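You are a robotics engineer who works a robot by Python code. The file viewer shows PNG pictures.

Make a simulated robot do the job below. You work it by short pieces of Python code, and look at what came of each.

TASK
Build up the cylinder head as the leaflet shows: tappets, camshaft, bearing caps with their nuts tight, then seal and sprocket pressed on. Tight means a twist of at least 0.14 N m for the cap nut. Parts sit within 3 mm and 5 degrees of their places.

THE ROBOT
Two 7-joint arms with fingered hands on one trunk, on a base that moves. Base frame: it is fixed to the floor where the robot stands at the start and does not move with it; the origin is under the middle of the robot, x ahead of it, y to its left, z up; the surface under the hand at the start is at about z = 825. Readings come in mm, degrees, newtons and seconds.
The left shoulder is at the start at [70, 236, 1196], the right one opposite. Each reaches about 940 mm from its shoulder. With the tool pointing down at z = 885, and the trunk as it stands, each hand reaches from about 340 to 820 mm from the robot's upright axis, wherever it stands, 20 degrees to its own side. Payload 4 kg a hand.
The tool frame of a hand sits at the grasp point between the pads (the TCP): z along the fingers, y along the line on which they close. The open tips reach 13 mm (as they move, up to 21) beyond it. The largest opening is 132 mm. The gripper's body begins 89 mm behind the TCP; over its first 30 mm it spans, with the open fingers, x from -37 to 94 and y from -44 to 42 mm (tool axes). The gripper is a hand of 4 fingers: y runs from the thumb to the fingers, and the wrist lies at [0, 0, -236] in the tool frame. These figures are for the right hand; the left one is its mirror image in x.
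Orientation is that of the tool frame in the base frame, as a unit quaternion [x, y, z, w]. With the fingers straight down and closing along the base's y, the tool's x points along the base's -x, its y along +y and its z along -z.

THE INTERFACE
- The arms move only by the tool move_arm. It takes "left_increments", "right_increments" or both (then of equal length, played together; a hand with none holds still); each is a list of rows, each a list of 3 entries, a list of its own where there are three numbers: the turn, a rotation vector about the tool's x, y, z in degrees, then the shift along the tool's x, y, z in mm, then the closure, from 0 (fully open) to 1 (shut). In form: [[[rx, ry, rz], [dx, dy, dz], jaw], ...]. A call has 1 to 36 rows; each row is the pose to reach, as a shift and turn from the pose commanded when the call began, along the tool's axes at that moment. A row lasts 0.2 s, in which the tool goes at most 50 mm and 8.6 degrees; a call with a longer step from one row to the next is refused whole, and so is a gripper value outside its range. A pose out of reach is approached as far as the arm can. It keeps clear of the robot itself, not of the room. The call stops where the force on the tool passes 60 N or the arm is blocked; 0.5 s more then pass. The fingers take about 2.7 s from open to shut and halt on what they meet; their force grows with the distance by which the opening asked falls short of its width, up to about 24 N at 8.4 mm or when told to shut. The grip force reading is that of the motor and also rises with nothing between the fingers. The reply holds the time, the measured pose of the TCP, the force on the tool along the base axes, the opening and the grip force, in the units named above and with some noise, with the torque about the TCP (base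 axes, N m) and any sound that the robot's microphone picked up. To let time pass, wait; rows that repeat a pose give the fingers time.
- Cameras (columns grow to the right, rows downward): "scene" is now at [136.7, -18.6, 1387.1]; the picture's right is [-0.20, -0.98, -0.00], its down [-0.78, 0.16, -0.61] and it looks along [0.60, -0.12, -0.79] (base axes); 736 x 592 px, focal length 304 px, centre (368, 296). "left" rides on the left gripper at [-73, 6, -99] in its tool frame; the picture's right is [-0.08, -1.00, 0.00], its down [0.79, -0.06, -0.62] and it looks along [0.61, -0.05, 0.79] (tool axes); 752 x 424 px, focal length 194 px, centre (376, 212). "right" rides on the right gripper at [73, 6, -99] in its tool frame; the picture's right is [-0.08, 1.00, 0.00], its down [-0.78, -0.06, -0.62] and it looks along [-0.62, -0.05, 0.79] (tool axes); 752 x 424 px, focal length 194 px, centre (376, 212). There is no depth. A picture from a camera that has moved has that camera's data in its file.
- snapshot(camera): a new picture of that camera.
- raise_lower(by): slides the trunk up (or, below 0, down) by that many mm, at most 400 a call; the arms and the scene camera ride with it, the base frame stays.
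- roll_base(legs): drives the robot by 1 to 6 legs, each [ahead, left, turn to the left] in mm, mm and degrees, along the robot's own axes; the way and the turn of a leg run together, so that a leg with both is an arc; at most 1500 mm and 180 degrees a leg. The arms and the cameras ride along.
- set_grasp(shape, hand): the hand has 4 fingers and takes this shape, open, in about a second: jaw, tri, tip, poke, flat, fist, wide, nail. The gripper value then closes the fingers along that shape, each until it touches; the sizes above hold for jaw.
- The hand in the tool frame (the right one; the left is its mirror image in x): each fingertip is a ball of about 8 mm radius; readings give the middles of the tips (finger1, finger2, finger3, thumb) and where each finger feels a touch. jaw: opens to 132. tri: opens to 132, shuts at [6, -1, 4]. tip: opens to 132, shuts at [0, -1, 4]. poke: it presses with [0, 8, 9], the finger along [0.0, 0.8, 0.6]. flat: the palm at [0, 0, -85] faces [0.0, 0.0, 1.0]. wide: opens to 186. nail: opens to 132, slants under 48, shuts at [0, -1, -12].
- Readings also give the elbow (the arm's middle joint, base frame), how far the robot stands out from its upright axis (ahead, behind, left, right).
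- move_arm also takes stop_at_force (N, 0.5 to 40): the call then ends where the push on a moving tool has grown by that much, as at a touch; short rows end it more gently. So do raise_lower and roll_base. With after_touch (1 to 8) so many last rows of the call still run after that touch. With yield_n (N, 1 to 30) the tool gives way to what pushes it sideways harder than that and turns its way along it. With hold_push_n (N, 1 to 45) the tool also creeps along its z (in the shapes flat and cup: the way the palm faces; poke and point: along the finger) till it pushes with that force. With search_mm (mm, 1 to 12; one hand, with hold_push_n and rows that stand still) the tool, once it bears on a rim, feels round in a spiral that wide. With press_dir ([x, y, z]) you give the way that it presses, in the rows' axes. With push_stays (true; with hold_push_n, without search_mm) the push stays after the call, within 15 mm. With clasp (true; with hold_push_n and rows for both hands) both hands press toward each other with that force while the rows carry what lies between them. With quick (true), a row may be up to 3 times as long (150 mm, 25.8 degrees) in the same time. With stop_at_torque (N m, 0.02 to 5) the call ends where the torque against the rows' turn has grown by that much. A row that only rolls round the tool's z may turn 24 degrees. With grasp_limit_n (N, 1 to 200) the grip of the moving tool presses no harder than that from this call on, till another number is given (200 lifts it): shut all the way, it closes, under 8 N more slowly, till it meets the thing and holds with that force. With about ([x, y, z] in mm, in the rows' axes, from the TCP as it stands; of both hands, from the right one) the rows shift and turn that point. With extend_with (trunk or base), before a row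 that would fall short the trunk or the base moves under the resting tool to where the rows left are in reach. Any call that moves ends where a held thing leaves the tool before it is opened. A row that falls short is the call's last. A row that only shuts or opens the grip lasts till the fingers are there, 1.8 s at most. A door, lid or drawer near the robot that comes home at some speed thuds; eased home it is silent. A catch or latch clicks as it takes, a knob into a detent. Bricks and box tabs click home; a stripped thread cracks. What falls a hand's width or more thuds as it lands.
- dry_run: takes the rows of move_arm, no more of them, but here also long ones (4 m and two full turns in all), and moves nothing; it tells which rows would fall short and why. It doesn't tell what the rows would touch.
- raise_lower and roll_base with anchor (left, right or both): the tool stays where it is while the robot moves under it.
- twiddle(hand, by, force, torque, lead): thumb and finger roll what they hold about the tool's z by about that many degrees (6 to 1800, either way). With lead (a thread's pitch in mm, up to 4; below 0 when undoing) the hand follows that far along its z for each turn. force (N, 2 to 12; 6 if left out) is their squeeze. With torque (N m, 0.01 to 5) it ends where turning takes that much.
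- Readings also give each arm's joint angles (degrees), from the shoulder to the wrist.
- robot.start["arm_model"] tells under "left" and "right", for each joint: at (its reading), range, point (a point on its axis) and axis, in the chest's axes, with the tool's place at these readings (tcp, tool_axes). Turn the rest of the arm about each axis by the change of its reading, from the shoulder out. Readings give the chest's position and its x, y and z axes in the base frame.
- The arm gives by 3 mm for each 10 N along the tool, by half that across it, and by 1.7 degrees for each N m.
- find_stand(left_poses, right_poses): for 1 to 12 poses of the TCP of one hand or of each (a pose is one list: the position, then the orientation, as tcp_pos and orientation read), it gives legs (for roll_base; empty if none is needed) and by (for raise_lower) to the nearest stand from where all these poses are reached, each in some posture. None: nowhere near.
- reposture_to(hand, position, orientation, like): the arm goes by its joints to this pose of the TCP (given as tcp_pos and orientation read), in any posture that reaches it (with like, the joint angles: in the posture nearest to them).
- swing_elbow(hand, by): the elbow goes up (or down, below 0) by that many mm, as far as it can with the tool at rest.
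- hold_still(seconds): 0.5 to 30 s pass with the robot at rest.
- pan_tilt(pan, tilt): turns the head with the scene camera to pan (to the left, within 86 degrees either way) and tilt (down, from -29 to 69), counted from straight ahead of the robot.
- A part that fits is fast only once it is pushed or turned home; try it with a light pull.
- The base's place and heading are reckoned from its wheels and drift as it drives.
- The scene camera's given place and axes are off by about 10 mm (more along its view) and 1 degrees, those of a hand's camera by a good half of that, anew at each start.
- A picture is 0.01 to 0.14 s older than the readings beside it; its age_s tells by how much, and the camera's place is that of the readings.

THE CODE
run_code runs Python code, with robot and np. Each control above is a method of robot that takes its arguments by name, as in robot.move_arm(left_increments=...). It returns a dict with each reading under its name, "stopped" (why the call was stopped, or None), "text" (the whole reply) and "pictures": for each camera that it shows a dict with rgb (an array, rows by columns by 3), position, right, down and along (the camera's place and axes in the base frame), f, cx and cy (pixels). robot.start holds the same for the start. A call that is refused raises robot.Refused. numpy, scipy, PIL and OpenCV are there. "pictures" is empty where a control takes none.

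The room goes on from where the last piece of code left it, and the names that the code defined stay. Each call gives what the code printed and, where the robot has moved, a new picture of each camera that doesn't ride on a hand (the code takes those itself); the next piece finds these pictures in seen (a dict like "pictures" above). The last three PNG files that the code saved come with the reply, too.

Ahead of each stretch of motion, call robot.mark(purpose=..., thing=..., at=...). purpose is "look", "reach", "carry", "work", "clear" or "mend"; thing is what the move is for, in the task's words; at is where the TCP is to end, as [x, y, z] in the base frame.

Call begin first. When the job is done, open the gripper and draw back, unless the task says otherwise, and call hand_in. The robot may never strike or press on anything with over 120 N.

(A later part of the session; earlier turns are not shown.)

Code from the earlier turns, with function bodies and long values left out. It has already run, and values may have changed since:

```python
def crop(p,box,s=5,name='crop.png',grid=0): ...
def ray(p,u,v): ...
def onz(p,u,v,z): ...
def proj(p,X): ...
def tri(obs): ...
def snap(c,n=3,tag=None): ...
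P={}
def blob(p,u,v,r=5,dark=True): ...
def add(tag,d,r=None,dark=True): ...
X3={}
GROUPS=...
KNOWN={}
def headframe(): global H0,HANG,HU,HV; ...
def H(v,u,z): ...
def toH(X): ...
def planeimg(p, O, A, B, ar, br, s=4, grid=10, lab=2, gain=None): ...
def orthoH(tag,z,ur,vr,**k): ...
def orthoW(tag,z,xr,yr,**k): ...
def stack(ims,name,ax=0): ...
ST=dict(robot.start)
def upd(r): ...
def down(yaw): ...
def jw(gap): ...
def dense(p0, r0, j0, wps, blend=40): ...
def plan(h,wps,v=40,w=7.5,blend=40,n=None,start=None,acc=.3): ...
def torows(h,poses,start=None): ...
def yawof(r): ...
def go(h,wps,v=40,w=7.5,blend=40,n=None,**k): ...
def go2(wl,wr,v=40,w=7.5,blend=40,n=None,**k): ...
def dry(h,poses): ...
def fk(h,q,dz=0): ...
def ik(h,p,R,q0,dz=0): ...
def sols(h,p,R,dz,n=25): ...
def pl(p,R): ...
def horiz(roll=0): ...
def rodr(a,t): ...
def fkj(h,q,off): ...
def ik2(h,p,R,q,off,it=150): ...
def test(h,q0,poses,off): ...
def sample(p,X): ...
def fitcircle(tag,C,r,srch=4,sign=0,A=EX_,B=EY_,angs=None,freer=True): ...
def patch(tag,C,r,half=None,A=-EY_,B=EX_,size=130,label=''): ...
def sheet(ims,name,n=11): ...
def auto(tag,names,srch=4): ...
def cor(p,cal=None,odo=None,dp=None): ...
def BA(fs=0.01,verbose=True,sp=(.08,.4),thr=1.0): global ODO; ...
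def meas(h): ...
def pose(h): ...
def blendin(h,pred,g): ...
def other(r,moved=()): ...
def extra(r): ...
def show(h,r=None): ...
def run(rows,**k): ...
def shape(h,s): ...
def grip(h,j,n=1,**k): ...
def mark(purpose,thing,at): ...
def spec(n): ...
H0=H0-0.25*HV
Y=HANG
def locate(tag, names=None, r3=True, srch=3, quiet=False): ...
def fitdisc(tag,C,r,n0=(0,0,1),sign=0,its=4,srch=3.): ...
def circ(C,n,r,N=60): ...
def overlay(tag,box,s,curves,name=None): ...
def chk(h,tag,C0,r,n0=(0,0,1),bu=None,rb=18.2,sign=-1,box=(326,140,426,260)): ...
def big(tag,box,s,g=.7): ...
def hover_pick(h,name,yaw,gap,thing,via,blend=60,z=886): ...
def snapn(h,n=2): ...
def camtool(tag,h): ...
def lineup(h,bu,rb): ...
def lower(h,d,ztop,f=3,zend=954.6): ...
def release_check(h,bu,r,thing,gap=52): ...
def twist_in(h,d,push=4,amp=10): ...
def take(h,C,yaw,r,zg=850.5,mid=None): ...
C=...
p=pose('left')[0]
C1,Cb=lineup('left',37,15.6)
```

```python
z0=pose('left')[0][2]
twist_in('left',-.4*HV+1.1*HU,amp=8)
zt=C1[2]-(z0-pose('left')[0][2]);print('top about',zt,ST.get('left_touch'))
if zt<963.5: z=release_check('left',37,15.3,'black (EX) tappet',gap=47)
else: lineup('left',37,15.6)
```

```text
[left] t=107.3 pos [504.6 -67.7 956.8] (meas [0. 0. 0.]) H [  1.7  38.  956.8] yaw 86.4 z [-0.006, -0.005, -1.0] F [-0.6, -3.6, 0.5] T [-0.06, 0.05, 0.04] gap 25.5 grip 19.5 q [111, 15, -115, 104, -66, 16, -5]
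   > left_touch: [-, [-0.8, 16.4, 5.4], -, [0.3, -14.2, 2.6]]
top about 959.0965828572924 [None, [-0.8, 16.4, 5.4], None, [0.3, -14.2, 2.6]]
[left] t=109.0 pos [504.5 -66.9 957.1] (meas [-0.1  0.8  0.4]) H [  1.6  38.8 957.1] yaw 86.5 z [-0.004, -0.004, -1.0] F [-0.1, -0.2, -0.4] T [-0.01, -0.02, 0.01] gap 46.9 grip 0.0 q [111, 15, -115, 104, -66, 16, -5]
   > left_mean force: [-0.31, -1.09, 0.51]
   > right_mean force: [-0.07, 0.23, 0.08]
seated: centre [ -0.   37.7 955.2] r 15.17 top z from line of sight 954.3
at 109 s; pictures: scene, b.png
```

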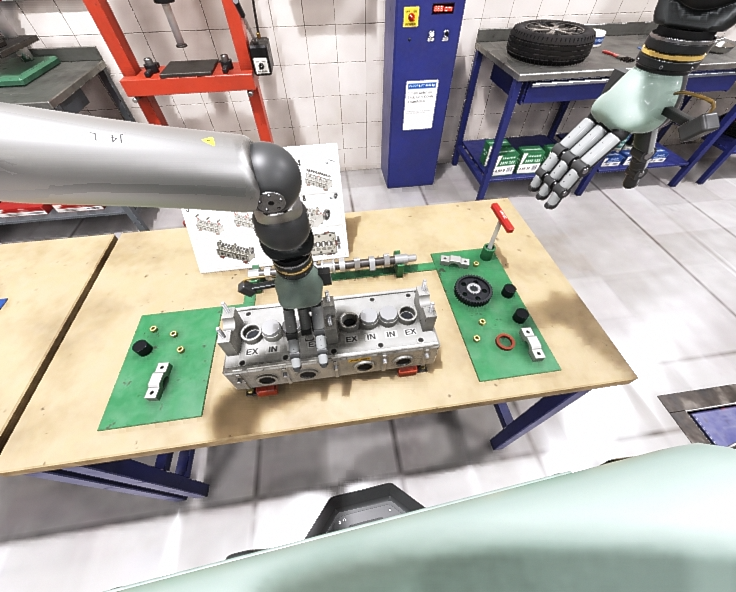

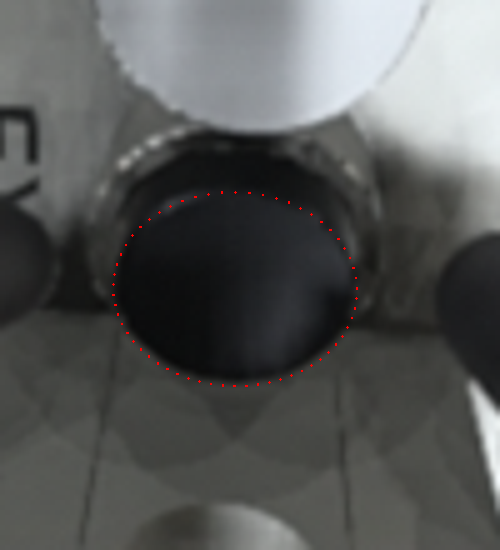

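```python
p=pose('left')[0];t=X3['tB2']
C=hover_pick('left','tB2',90+Y,48,'black (EX) tappet',[([p[0],p[1],1042],None,None),(H(35,255,1042),None,None),([t[0],t[1],960],None,None)],blend=[30,60,50],z=884)
assert np.linalg.norm((C-t)[:2])<4
take('left',C,90+Y,15.2)
p=pose('left')[0]
mark('carry','black (EX) tappet',H(0,157,957))
go('left',[([p[0],p[1],930],None,None),(H(35,280,1052),None,None),(H(.5,157.5,1052),down(90+Y),None),(H(.5,157.5,974),down(90+Y),None)],blend=[40,50,22],v=42)
C1,Cb=lineup('left',157,15.6)
```

```text
[left] t=113.4 pos [589.8 326.4 882.4] (meas [ 0.4  0.5 -1.6]) H [ 62.2 436.7 882.4] yaw 86.5 z [-0.001, -0.001, -1.0] F [-0.4, -0.7, 0.7] T [0.05, -0.01, 0.03] gap 46.9 grip 0.2 q [103, 51, -125, 79, -67, 12, -66]
seen at [588.5 326.4 853.1] r 15.35 e 0.16 diff [-0.8  0.4  0.3] [[-23.0, 102.1, -11.7], [0.3, 32.3, 5.5], [23.1, 101.7, -10.7], [0.2, -33.2, 3.7]]
[left] t=114.7 pos [587.7 326.7 851.2] (meas [-0.3  0.2  0.8]) H [ 60.1 436.8 851.2] yaw 86.5 z [-0.001, -0.001, -1.0] F [-0.1, 0.1, 0.2] T [0.01, -0.01, 0.02] gap 46.9 grip 0.0 q [100, 51, -125, 78, -64, 12, -66]
before closing, in tool [ 1.4 -1.  -1.8] 15.53 0.27
[left] t=116.6 pos [587.2 324.7 851.8] (meas [-0.4 -0.5  0.5]) H [ 59.7 434.8 851.8] yaw 86.5 z [-0.001, -0.001, -1.0] F [1.0, -0.3, 0.5] T [0.01, 0.01, -0.02] gap 26.5 grip 9.1 q [100, 51, -124, 78, -64, 11, -66]
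   > left_touch: [-, [-1.4, 15.0, 4.6], -, [0.7, -16.2, 3.0]]
in tool [-1.3 -2.1 -1.3] 15.39 0.36 cam above top {'dz': np.float64(95.2338687226262), 'r': 15.2, 'uv': array([376.1, 206.1])}
[left] t=120.8 pos [511.3  51.9 973.6] (meas [ 0.5  0.2 -0.4]) H [  1.  157.8 973.6] yaw 86.5 z [0.001, 0.001, -1.0] F [0.3, -0.2, -1.4] T [-0.01, -0.04, -0.02] gap 26.2 grip 20.2 q [117, 31, -120, 112, -67, 15, -16]
   > left_touch: [-, [-0.9, 14.9, 4.9], -, [0.2, -15.5, 2.9]]
locate L58 ['F3', 'N3'] shift [-0.5  0.7 -0.5] rot [0.06, -0.04, 0.01] rms 0.08
L58 top [  1.2 158.1 973. ] r 15.19 0.36 moved in hand [0.2 0.2 0. ] bottom arc [  0.3 156.2 947. ] 0.47
at 121 s; pictures: scene, c.png, a.png
```

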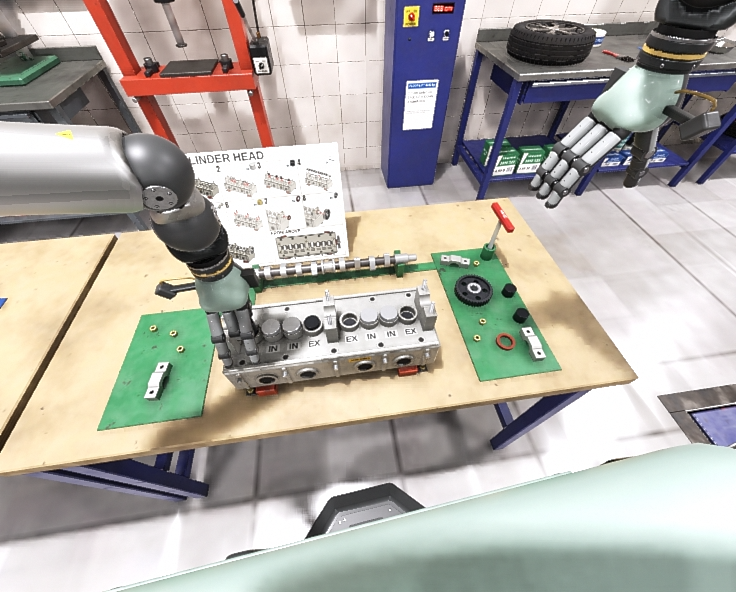

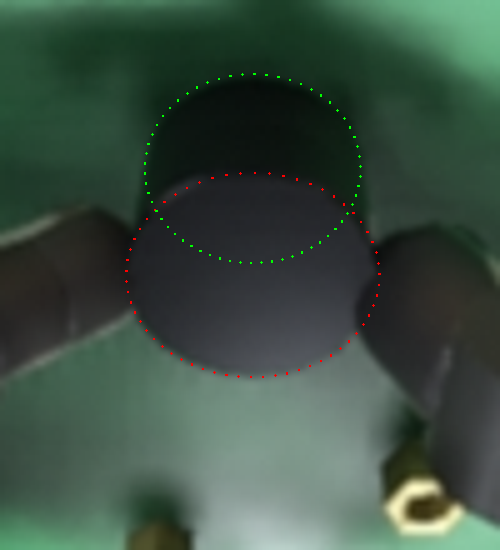

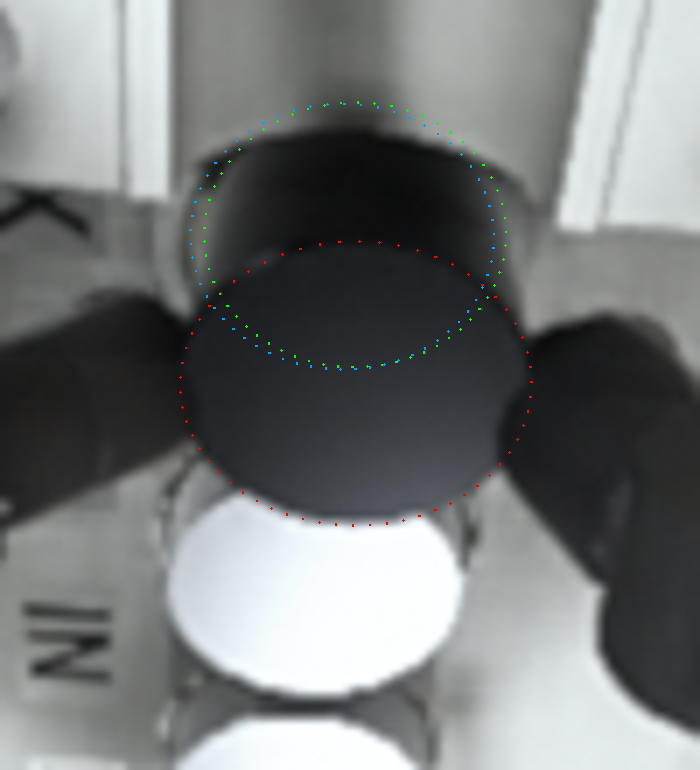

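```python
def insert(h,d,ztop,bu,r,thing,gap,rb,bias=0,zend=958.5):
    p,R=pose(h);q=p+d;dz=ztop-zend
    go(h,[(q-[0,0,.7],None,None),(q-[0,0,dz],None,None)],v=4,blend=.5,stop_at_force=3)
    zt=ztop-(p[2]-pose(h)[0][2]);print('top now about',round(zt,1))
    if zt>963.5:
        C1,Cb=lineup(h,bu,rb);e=H(0,bu+bias,0)-C1;e[2]=0;e=np.clip(e*.6,-.8,.8);print('trim',e)
        z0=pose(h)[0][2];twist_in(h,e,amp=8);zt=C1[2]-(z0-pose(h)[0][2]);print('top now about',round(zt,1))
    if zt<=963.5: return release_check(h,bu,r,thing,gap)
    lineup(h,bu,rb);return zt
z=insert('left',-.3*HU-1.3*HV,C1[2],157,15.3,'black (EX) tappet',47,15.6)
```

```text
[left] t=122.0 pos [509.5  51.1 969.6] (meas [0. 0. 0.]) H [ -0.8 156.9 969.6] yaw 86.5 z [0.001, 0.001, -1.0] F [-0.1, 0.0, 0.2] T [0.0, 0.0, -0.01] gap 26.4 grip 20.1 q [117, 31, -120, 112, -67, 15, -16]
   > left_touch: [-, [-0.1, 15.1, 5.4], -, [-0.6, -15.8, 3.3]]
   > stopped in row 3 (left hand): the force on the tool changed by as much as was asked; the commanded pose now lies on the row's line, as far along as the tool got
   STOPPED stopped in row 3 (left hand): the force on the tool changed by as much as was asked; the commanded pose now lies on the row's line, as far along as the tool got
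top now about 969.0
locate L59 ['F3', 'N3'] shift [-0.4  0.3 -0.4] rot [0.04, -0.04, -0.0] rms 0.06
L59 top [ -0.3 158.5 970.9] r 15.32 0.38 moved in hand [0.2 0.1 0. ] bottom arc [  1.4 157.3 944.9] 0.59
trim [ 0.1 -0.8  0. ]
[left] t=124.0 pos [509.5  50.3 965.7] (meas [0. 0. 0.]) H [ -0.7 156.1 965.7] yaw 86.8 z [0.001, 0.001, -1.0] F [0.0, -2.1, -0.4] T [-0.07, 0.0, -0.02] gap 26.4 grip 20.3 q [116, 32, -120, 112, -68, 14, -16]
   > left_touch: [-, [-0.9, 14.6, 5.5], -, [0.5, -16.4, 3.3]]
top now about 967.0
locate L60 ['F3', 'N3'] shift [-0.8  0.1 -0.3] rot [0.03, -0.07, -0.0] rms 0.08
L60 top [ -0.  157.8 966.1] r 15.87 0.32 moved in hand [0.1 0.3 0. ] bottom arc [  0.5 156.3 940.1] 0.34
at 124 s; pictures: scene, a.png
```

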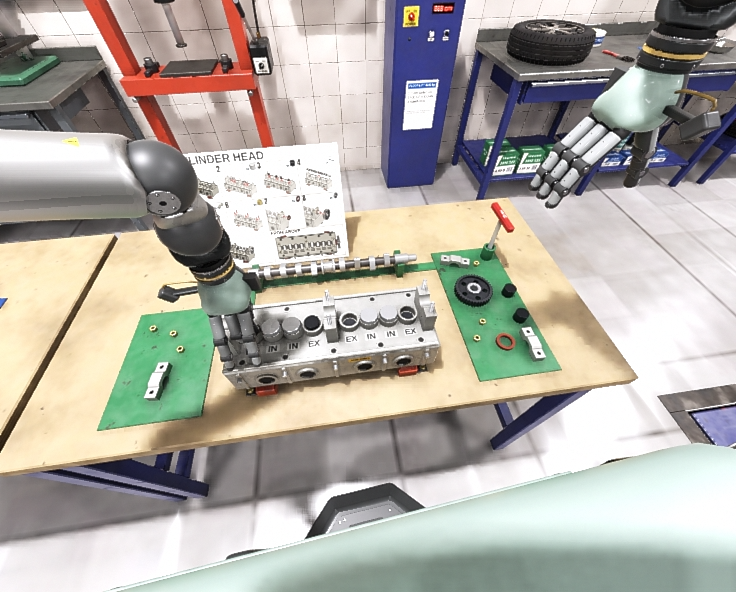

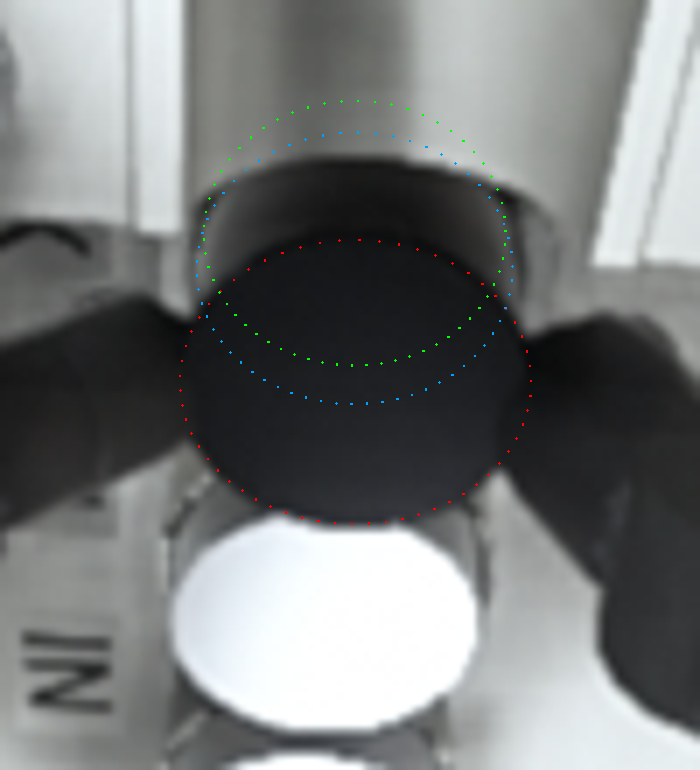

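```python
p,R=pose('left');q=p-.8*HU
go('left',[(q-[0,0,.5],None,None),(q-[0,0,8],None,None)],v=3,blend=.5,stop_at_force=4)
zt=C1[2]*0+966.6-(p[2]-pose('left')[0][2]);print(zt,ST.get('left_touch'))
if zt<963: z=release_check('left',157,15.3,'black (EX) tappet',gap=47)
else: lineup('left',157,15.6)
```

```text
[left] t=125.1 pos [509.2  50.1 958. ] (meas [-0.3  0.6  0.2]) H [ -1.  155.8 958. ] yaw 86.8 z [0.001, 0.001, -1.0] F [1.2, -2.6, 0.1] T [-0.03, 0.02, -0.05] gap 26.4 grip 20.1 q [115, 31, -120, 112, -67, 13, -16]
   > left_touch: [-, [-1.4, 15.1, 5.5], -, [-0.3, -16.8, 3.3]]
958.85 [None, [-1.4, 15.1, 5.5], None, [-0.3, -16.8, 3.3]]
[left] t=126.8 pos [509.6  50.2 957.8] (meas [ 0.4  0.1 -0.1]) H [ -0.6 156.  957.8] yaw 86.8 z [0.001, 0.001, -1.0] F [-0.1, 0.3, -0.1] T [0.0, 0.0, 0.02] gap 45.8 grip 0.0 q [115, 31, -120, 112, -67, 13, -16]
   > left_mean force: [0.39, -0.91, 0.15]
   > right_mean force: [-0.17, -0.09, 0.0]
seated: centre [ -0.3 157.1 955.2] r 15.34 top z from line of sight 955.0
at 127 s; pictures: scene, b.png
```

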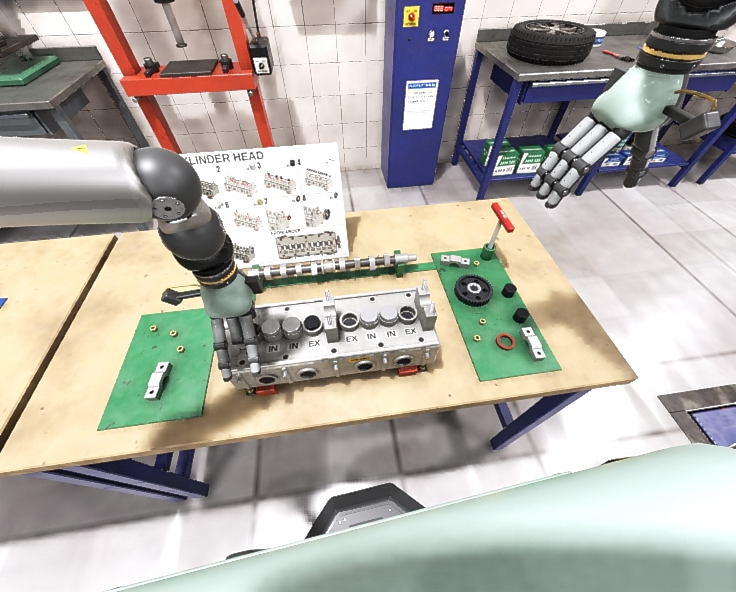

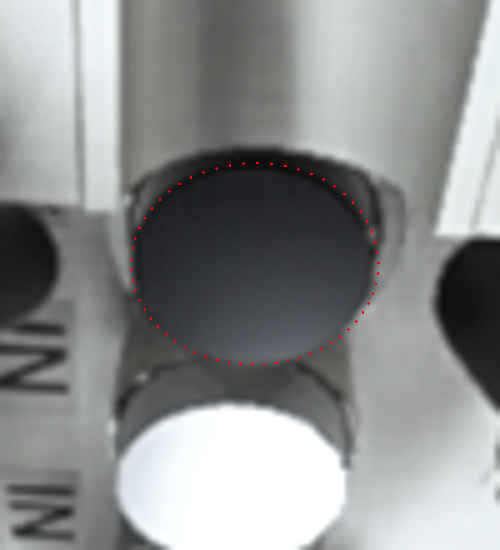

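```python
p=pose('left')[0]
mark('reach','camshaft',[700,40,1030])
go('left',[([p[0],p[1],1045],None,None),([700,40,1045],down(90+Y),jw(70))],blend=35)
tagL=snapn('left',3);snap('scene',4,'S4')
off=np.array([19,-106,60.])
test('right',[125,66,-133,102,-75,10,-55],[([492,-560,1000],down(86)),([492,-560,1060],down(86)),([530,-540,1060],down(86)),([569,-569,1060],down(86)),([569,-569,1040],down(60)),([569,-569,850],down(120))],off)
crop(P[tagL],(0,0,752,424),2,'a.png');crop(P['S4'],(230,225,450,305),6,'b.png')
```

```text
[left] t=129.1 pos [ 700.2   39.5 1045. ] (meas [ 0.1 -0.4  0. ]) H [ 190.2  157.2 1045. ] yaw 86.3 z [0.001, 0.001, -1.0] F [0.2, 0.2, -0.3] T [-0.01, 0.0, -0.01] gap 69.4 grip 0.0 q [114, 6, -130, 53, -74, 41, -49]
   right [ 492 -560 1000] err 0.0 marg 4 [ 134   66 -137  103  -80   15  -55] [ 224 -650 1351]
   right [ 492 -560 1060] err 0.0 marg 0 [ 144   62 -142  102  -84   21  -56] [ 216 -640 1387]
   right [ 530 -540 1060] err 0.0 marg 4 [ 138   55 -139   96  -80   24  -55] [ 252 -615 1399]
   right [ 569 -569 1060] err 0.0 marg 4 [ 132   50 -139   82  -80   27  -63] [ 281 -597 1397]
   right [ 569 -569 1040] err 0.0 marg 6 [ 130   52 -138   83  -78   25  -36] [ 283 -601 1386]
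   right [ 569 -569  850] err 0.0 marg 17 [ 103   54 -130   79  -62   13  -94] [ 313 -608 1285]
at 129 s; pictures: scene, a.png, b.png
```

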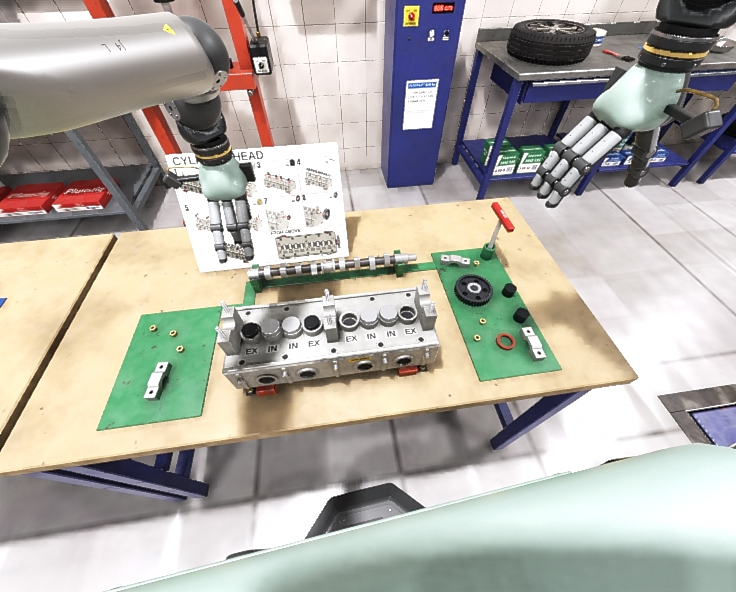

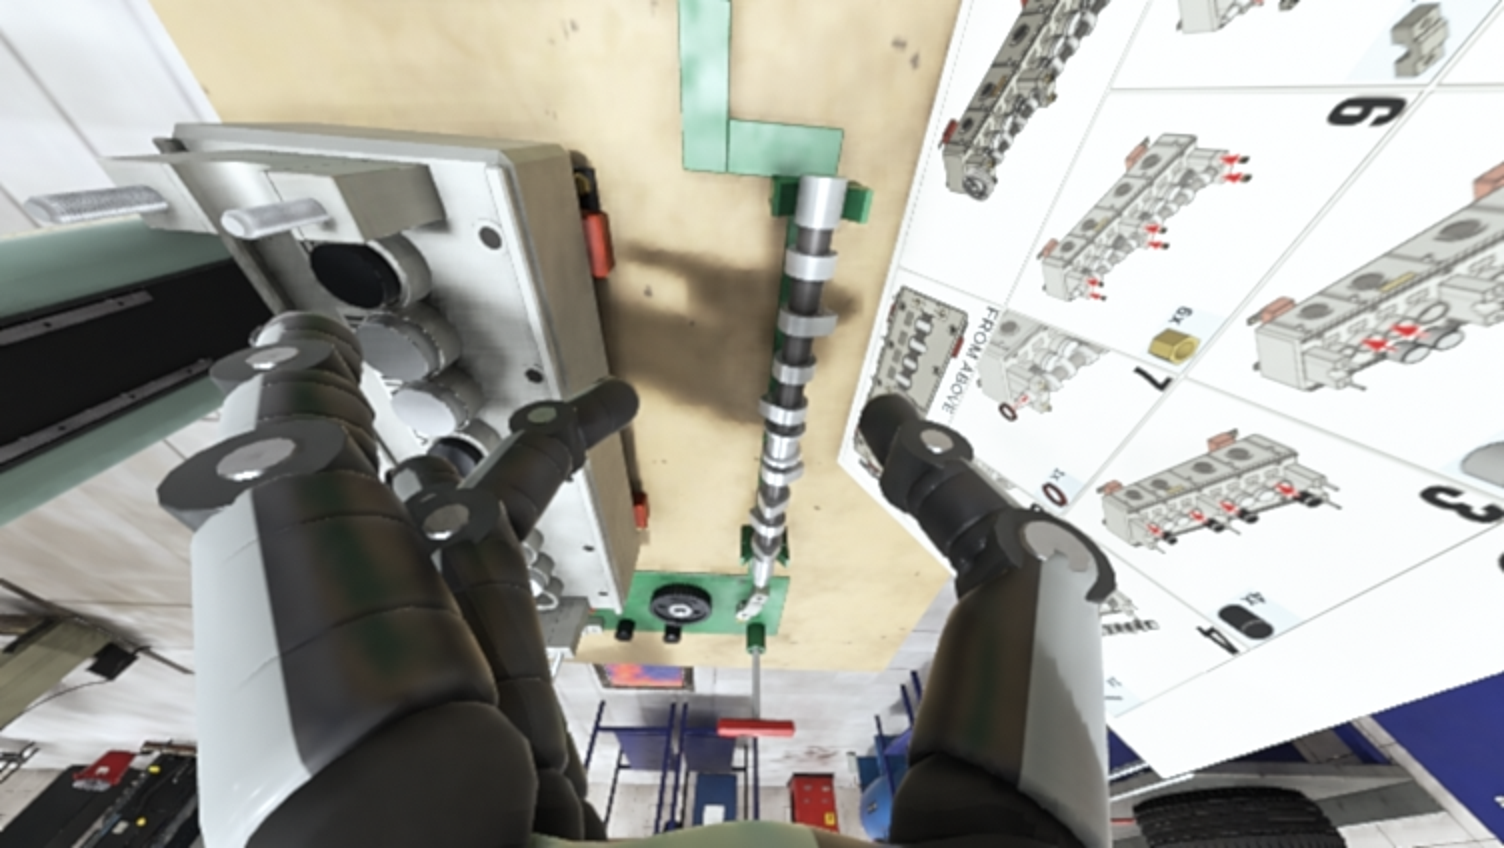

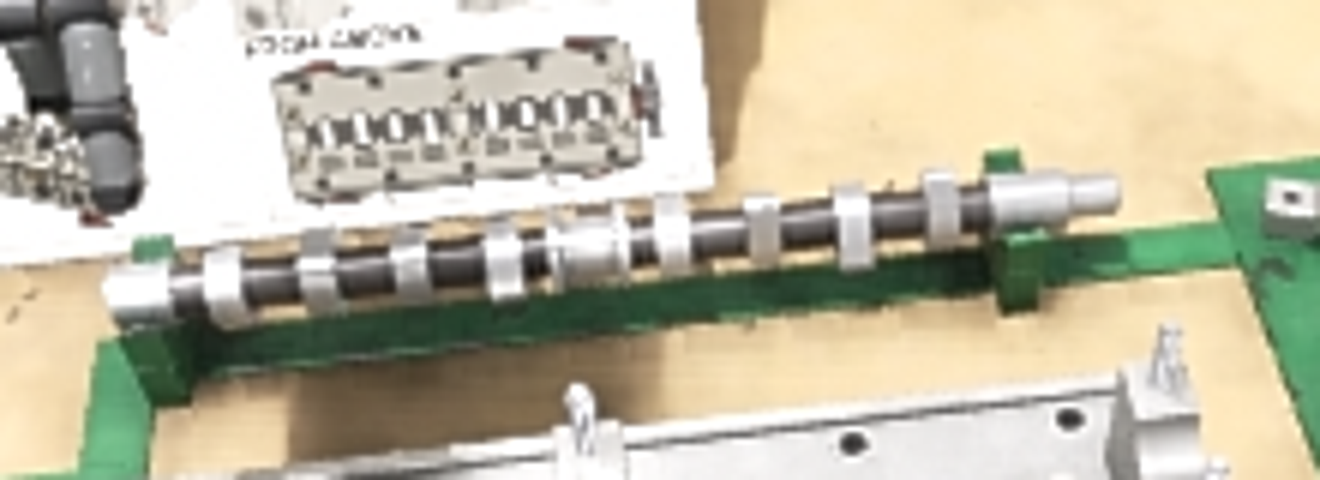

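```python
t=X3['tB3']
mark('reach','black (EX) tappet',[t[0],t[1],851])
shape('right','tip')
r=robot.reposture_to(hand='right',position=[520,-550,1040],orientation=down(110).as_quat().tolist(),like=[135,58,-138,98,-79,20,-79])
other(r,moved=['right']);show('right')
tagR=snapn('right',3);crop(P[tagR],(0,0,752,424),2,'a.png')
```

```text
[right] t=136.6 pos [ 520.2 -549.3 1040.5] (meas [0. 0. 0.]) H [  47.3 -441.7 1040.5] yaw -250.2 z [-0.003, 0.007, -1.0] F [-0.5, 0.8, -0.4] T [0.01, -0.02, 0.02] gap 131.8 grip 0.0 q [134, 60, -134, 98, -83, 20, -79]
at 137 s; pictures: scene, a.png
```

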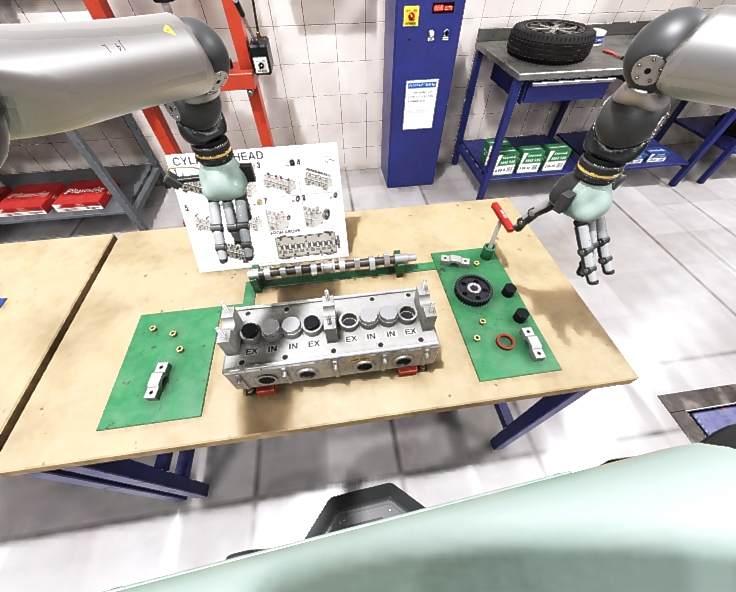

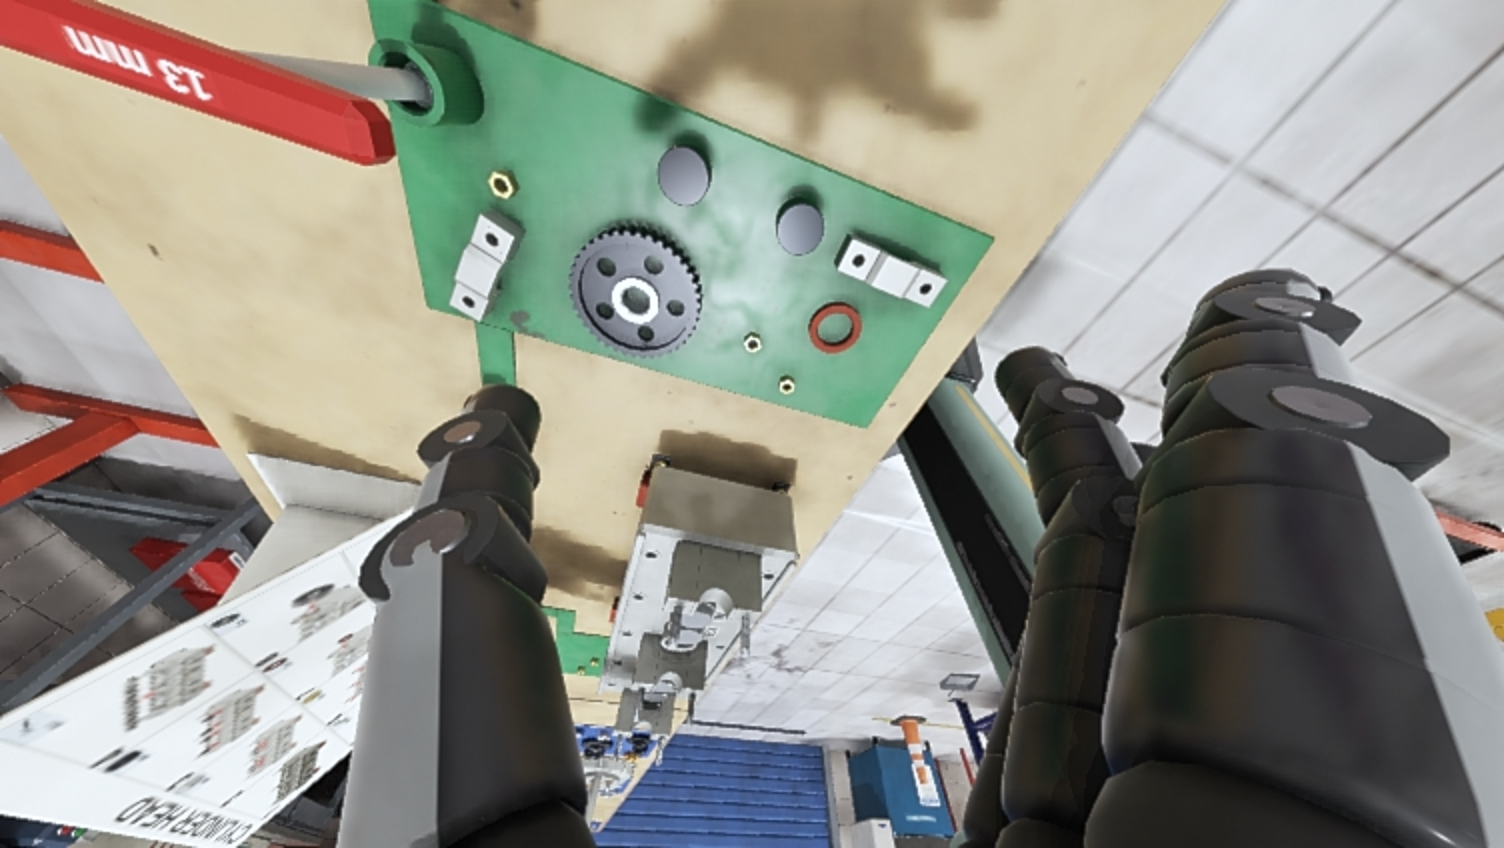

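```python
ims=auto(tagR,['c1n','c1f','c2l','c2r','nR1','nR2','nR3','spr','tB3','tB4'],12)
ims+=auto(tagL,['F1','F2'],3)
sheet(ims,'b.png')
BA(verbose=False)
for n in ['c1n','c1f','c2l','c2r','nR1','nR2','nR3','spr','tB3','tB4','F1','N5','sLF','sRN']: print(n,X3[n],end='; ')
```

```text
scene [0.6, -0.21, 0.22, -11.99, -3.92, -9.62, -0.0]
left [0.0, -0.12, -0.05, 0.21, -0.71, 3.29, -0.0]
right [-0.22, -0.21, 0.31, -2.29, 4.74, 13.94, -0.0]
odo [0.14, -1.09, -0.03] cost 55.3
L0 rms 0.23 [0.01, 0.08, 0.0, 0.15, -0.1, 0.16] [('sMN', [-0.4, 1.0])]
L1 rms 0.08 [0.02, -0.08, -0.02, -0.25, -0.01, 0.27] []
L2 rms 0.05 [-0.05, 0.0, 0.0, 0.07, 0.46, 0.1] []
L3 rms 0.05 [0.03, -0.02, 0.0, -0.19, -0.37, -0.23] []
L62 rms 0.08 [-0.04, -0.01, -0.03, -0.11, 0.25, 0.04] []
L7 rms 0.1 [0.02, 0.03, 0.04, 0.35, -0.21, -0.36] []
R0 rms 0.16 [0.01, -0.01, 0.01, -0.0, 0.13, -0.04] []
R1 rms 0.1 [-0.02, -0.0, -0.02, -0.13, -0.04, 0.19] []
R63 rms 0.09 [0.0, 0.01, 0.01, 0.11, -0.05, -0.11] []
S0 rms 0.22 [-0.02, 0.01, 0.0, -0.12, -0.01, -0.17] []
S2 rms 0.08 [0.02, -0.01, -0.0, 0.1, 0.0, 0.16] []
H0 [ 500.8 -104.7    0. ] ang -3.5
c1n [ 390.9 -543.4  847.2]; c1f [ 446.5 -548.8  847.2]; c2l [ 714.9 -446.1  847.1]; c2r [ 691.8 -496.9  847.1]; nR1 [ 459.7 -430.6  838.9]; nR2 [ 500.1 -463.1  838.9]; nR3 [ 686.1 -530.   838.9]; spr [ 594.5 -479.6  849.4]; tB3 [ 493.2 -557.6  854.1]; tB4 [ 571.7 -567.2  853.9]; F1 [568.   63.6 929.8]; N5 [ 433.3 -273.6  930. ]; sLF [ 541.2   84.5 1008.9]; sRN [ 461.7 -293.5 1008.4];
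at 137 s; pictures: b.png
```

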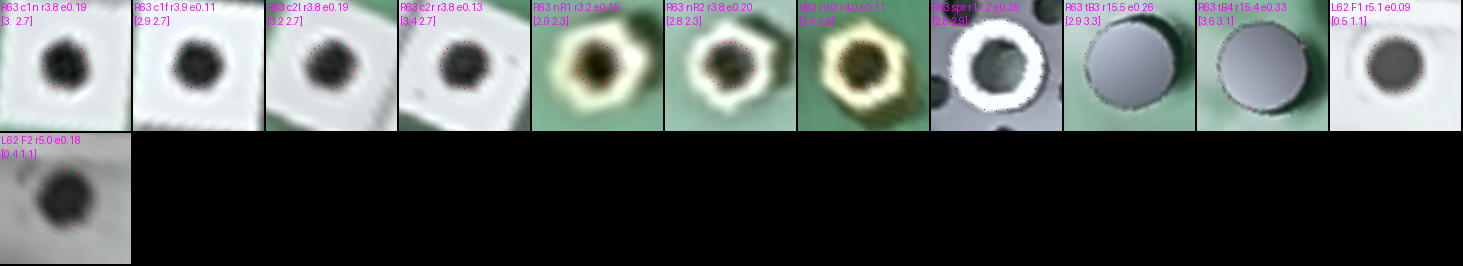

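```python
def headframe():
    global H0,HU,HV,HANG,Y
    H0=np.mean([X3[n] for n in GROUPS['deck']],0); H0[2]=0
    d=(X3['F1']-X3['F5'])+(X3['N1']-X3['N5']); d[2]=0
    HU=d/np.linalg.norm(d); HV=np.array([HU[1],-HU[0],0]); HANG=np.degrees(np.arctan2(HV[1],HV[0]));Y=HANG
    print('H0',H0,'ang',round(HANG,2))
KNOWN['N3']=(np.array([443,-101,929.25]),np.array([100,100,.05]))
BA(verbose=False)
for n in GROUPS['deck']+GROUPS['stud']: print(n,toH(X3[n]),end='; ')
print()
t=X3['tB3']
C=hover_pick('right','tB3',135,50,'black (EX) tappet',[([t[0]+3,t[1]+1,930],down(133),jw(50))],blend=30,z=884)
```

```text
scene [0.6, -0.21, 0.22, -12.0, -3.51, -9.09, -0.0]
left [0.0, -0.12, -0.05, 0.2, -1.12, 3.82, -0.0]
right [-0.22, -0.21, 0.31, -2.29, 4.33, 14.47, -0.0]
odo [0.14, -1.09, -0.03] cost 55.3
L0 rms 0.23 [0.01, 0.08, 0.0, 0.15, -0.1, 0.16] [('sMN', [-0.4, 1.0])]
L1 rms 0.08 [0.02, -0.08, -0.02, -0.25, -0.01, 0.27] []
L2 rms 0.05 [-0.05, 0.0, 0.0, 0.06, 0.46, 0.1] []
L3 rms 0.05 [0.03, -0.02, 0.0, -0.19, -0.37, -0.23] []
L62 rms 0.08 [-0.04, -0.01, -0.03, -0.11, 0.25, 0.04] []
L7 rms 0.1 [0.02, 0.03, 0.04, 0.35, -0.21, -0.36] []
R0 rms 0.16 [0.01, -0.01, 0.01, -0.0, 0.13, -0.04] []
R1 rms 0.1 [-0.02, -0.0, -0.02, -0.13, -0.04, 0.19] []
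R63 rms 0.09 [0.0, 0.01, 0.01, 0.11, -0.06, -0.11] []
S0 rms 0.22 [-0.02, 0.01, 0.0, -0.12, -0.01, -0.17] []
S2 rms 0.08 [0.02, -0.01, -0.0, 0.09, 0.0, 0.16] []
H0 [ 500.6 -104.9    0. ] ang -3.55
F1 [ 56.8 172.4 929.2]; F2 [ 56.8  91.9 929.1]; F3 [ 56.8  -0.  929.2]; F4 [ 56.7 -92.  929.3]; F5 [  56.8 -172.5  929.3]; N1 [-56.8 172.4 929.3]; N2 [-56.9  92.  929.2]; N3 [-56.7   0.2 929.3]; N4 [-56.8 -91.9 929.2]; N5 [ -56.8 -172.5  929.3]; sLF [  28.8  191.6 1008.2]; sLN [ -28.5  191.4 1008.1]; sMF [  28.     0.3 1008.2]; sMN [ -28.5    0.3 1008.4]; sRF [  28.6 -191.6 1008.5]; sRN [ -27.2 -190.6 1007.7]; 
[right] t=139.5 pos [ 492.9 -558.1  883.7] (meas [-0.3 -0.4 -0.3]) H [  20.3 -452.7  883.7] yaw -225.0 z [0.004, -0.002, -1.0] F [0.0, 0.3, 0.9] T [-0.02, -0.02, 0.01] gap 50.9 grip 0.1 q [113, 68, -131, 101, -69, 4, -104]
seen at [ 492.  -557.8  853.1] r 15.3 e 0.26 diff [-1.2 -0.1 -0.3] [[22.9, 98.4, -8.5], [0.0, 32.1, 4.7], [-22.8, 98.4, -7.4], [-0.1, -36.5, 4.3]]
at 139 s; pictures: scene, a.png
```

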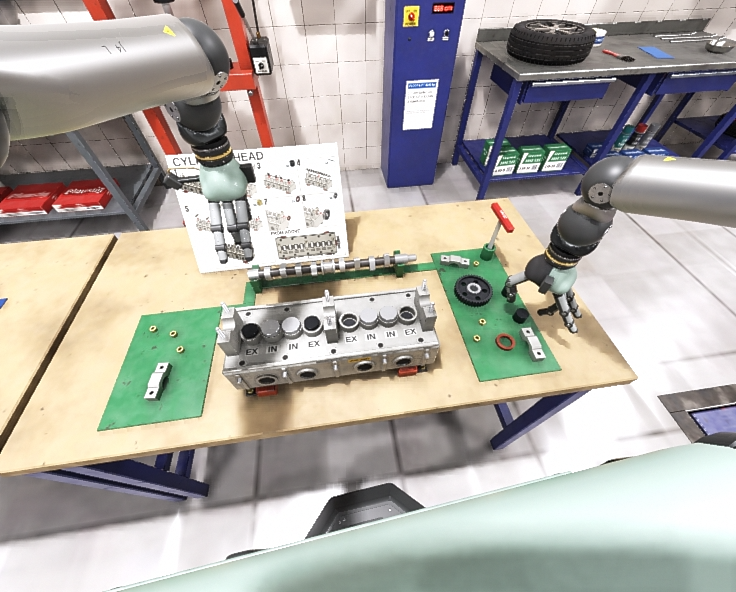

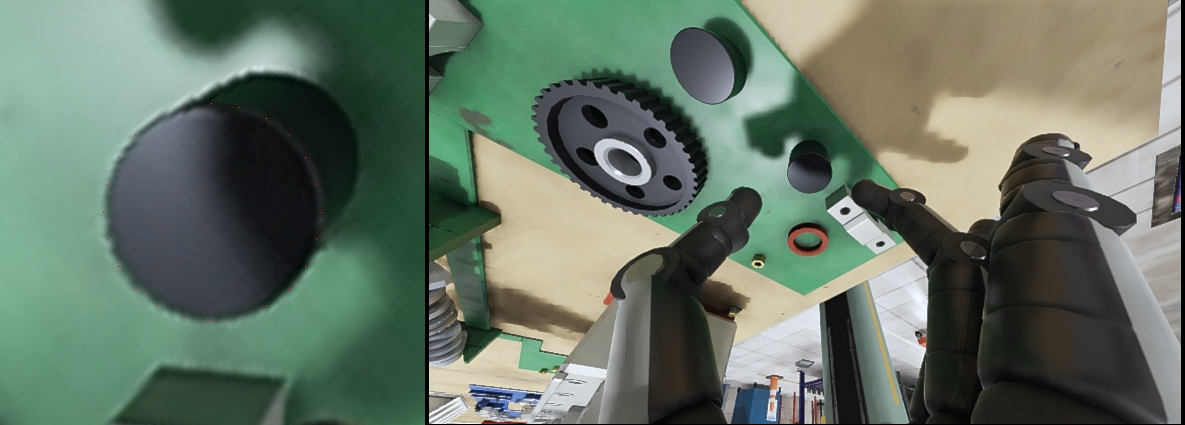

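```python
take('right',C+down(135).apply([0,1.0,0]),135,15.3)
p=pose('right')[0]
mark('carry','black (EX) tappet',H(0,-37,957))
go('right',[([p[0],p[1],930],None,None),(H(10,-280,1052),down(105),None),(H(0,-37.3,1052),down(90+Y),None),(H(0,-37.3,974),down(90+Y),None)],blend=[40,60,30],v=44)
C1,Cb=lineup('right',-37.1,15.6)
```

```text
[right] t=140.7 pos [ 490.9 -559.6  850.9] (meas [ 0.  -0.7  0.4]) H [  18.4 -454.4  850.9] yaw -225.0 z [-0.003, 0.0, -1.0] F [0.2, -0.7, 0.4] T [0.0, -0.04, 0.0] gap 49.8 grip 0.0 q [106, 67, -127, 99, -67, 2, -105]
before closing, in tool [ 0.1 -2.6 -2.3] 15.2 0.26
[right] t=142.6 pos [ 490.8 -559.9  850.9] (meas [-0.  -0.3  0. ]) H [  18.4 -454.7  850.9] yaw -224.9 z [-0.005, 0.0, -1.0] F [-0.7, 0.7, 0.6] T [0.02, 0.02, -0.05] gap 26.4 grip 20.1 q [106, 67, -127, 99, -66, 2, -105]
   > left_mean force: [-0.04, -0.13, 0.03]
   > right_mean force: [-0.13, -0.03, 0.22]
   > right_touch: [-, [0.7, 15.0, 5.1], -, [-0.1, -15.4, 2.8]]
in tool [-0.5 -1.8 -2.2] 15.21 0.21 cam above top {'dz': np.float64(86.99740522440106), 'r': 15.3, 'uv': array([379.6, 201.7])}
[right] t=147.1 pos [ 498.  -141.5  972.2] (meas [-0.4  0.6 -1.8]) H [ -0.4 -36.7 972.2] yaw 86.5 z [0.002, -0.002, -1.0] F [-0.3, 0.5, -0.2] T [0.01, 0.03, 0.0] gap 25.9 grip 20.0 q [114, 14, -115, 106, -66, 17, 5]
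   > right_touch: [-, [0.6, 14.6, 5.2], -, [-0.6, -15.6, 3.3]]
locate R67 ['F1', 'F4', 'N4'] shift [-0.7 -1.   0.7] rot [-0.02, 0.01, 0.01] rms 0.08
R67 top [  0.1 -36.2 973.4] r 15.06 0.28 moved in hand [ 0.1 -0.   0. ] bottom arc [ -0.1 -37.9 947.4] 0.18
at 147 s; pictures: scene, c.png, a.png
```

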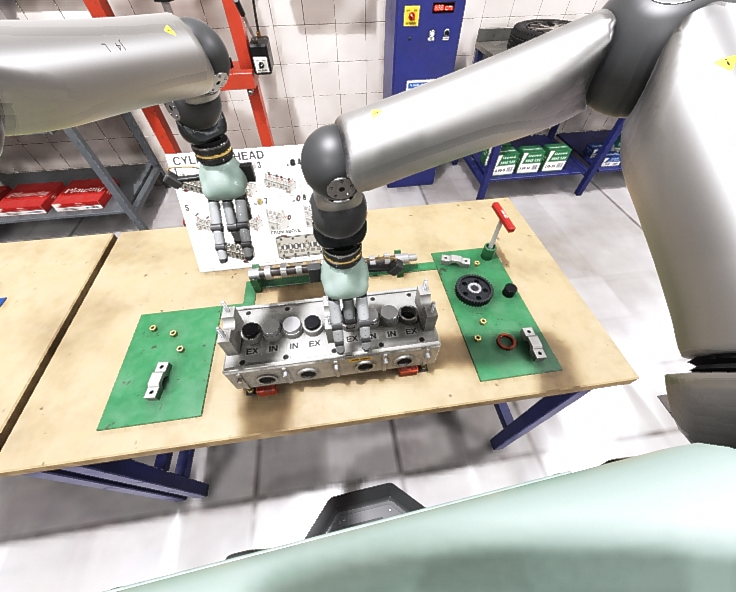

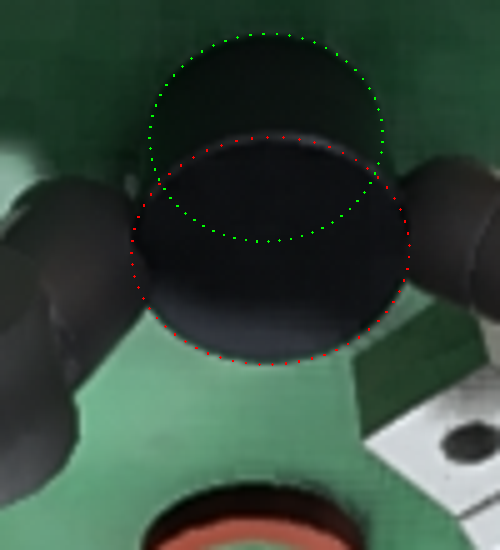

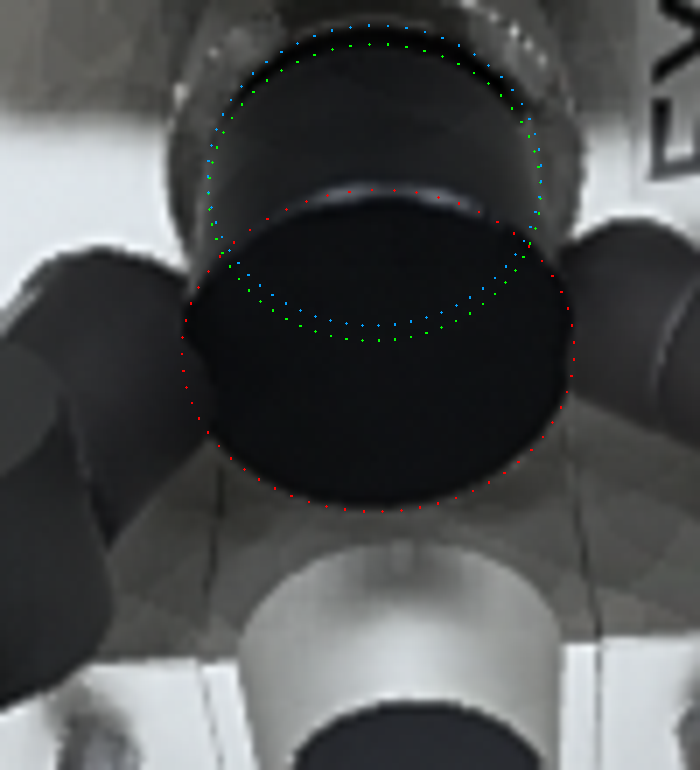

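```python
z=insert('right',-.7*HU-.1*HV,C1[2],-37,15.3,'black (EX) tappet',47,15.6,bias=.2)
```

```text
[right] t=148.4 pos [ 497.2 -142.   967.1] (meas [0. 0. 0.]) H [ -1.1 -37.2 967.1] yaw 86.6 z [0.004, -0.004, -1.0] F [0.9, 1.0, -0.2] T [-0.01, -0.01, 0.06] gap 26.2 grip 20.2 q [114, 14, -115, 107, -66, 16, 4]
   > right_touch: [-, [-0.1, 14.8, 5.5], -, [-0.2, -16.0, 3.1]]
   > stopped in row 4 (right hand): the force on the tool changed by as much as was asked; the commanded pose now lies on the row's line, as far along as the tool got
   STOPPED stopped in row 4 (right hand): the force on the tool changed by as much as was asked; the commanded pose now lies on the row's line, as far along as the tool got
top now about 968.3
locate R68 ['F4', 'N4'] shift [ 0.1 -0.6  1. ] rot [0.01, -0.07, 0.09] rms 0.1
R68 top [ -0.1 -37.2 969.3] r 15.1 0.28 moved in hand [0.  0.1 0. ] bottom arc [ -0.1 -37.5 943.3] 0.34
trim [0.1 0.3 0. ]
[right] t=150.4 pos [ 497.7 -142.5  959.2] (meas [0. 0. 0.]) H [ -0.6 -37.7 959.2] yaw 86.6 z [0.001, -0.007, -1.0] F [0.9, 2.5, 0.5] T [0.04, -0.03, 0.01] gap 26.2 grip 20.1 q [113, 14, -115, 106, -66, 16, 4]
   > right_touch: [-, [0.3, 14.8, 5.0], -, [0.1, -16.4, 2.5]]
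top now about 961.4
[right] t=152.1 pos [ 497.  -142.8  958.5] (meas [-0.7 -0.3 -0.8]) H [ -1.3 -38.  958.5] yaw 86.6 z [-0.0, -0.007, -1.0] F [-0.1, -0.4, -0.1] T [0.01, -0.03, 0.0] gap 47.3 grip 0.0 q [112, 14, -115, 106, -66, 16, 4]
   > left_mean force: [0.19, 0.05, -0.05]
   > right_mean force: [0.33, 0.69, 0.08]
seated: centre [  0.  -37.1 955.2] r 14.98 top z from line of sight 955.0
at 152 s; pictures: scene, a.png, b.png
```

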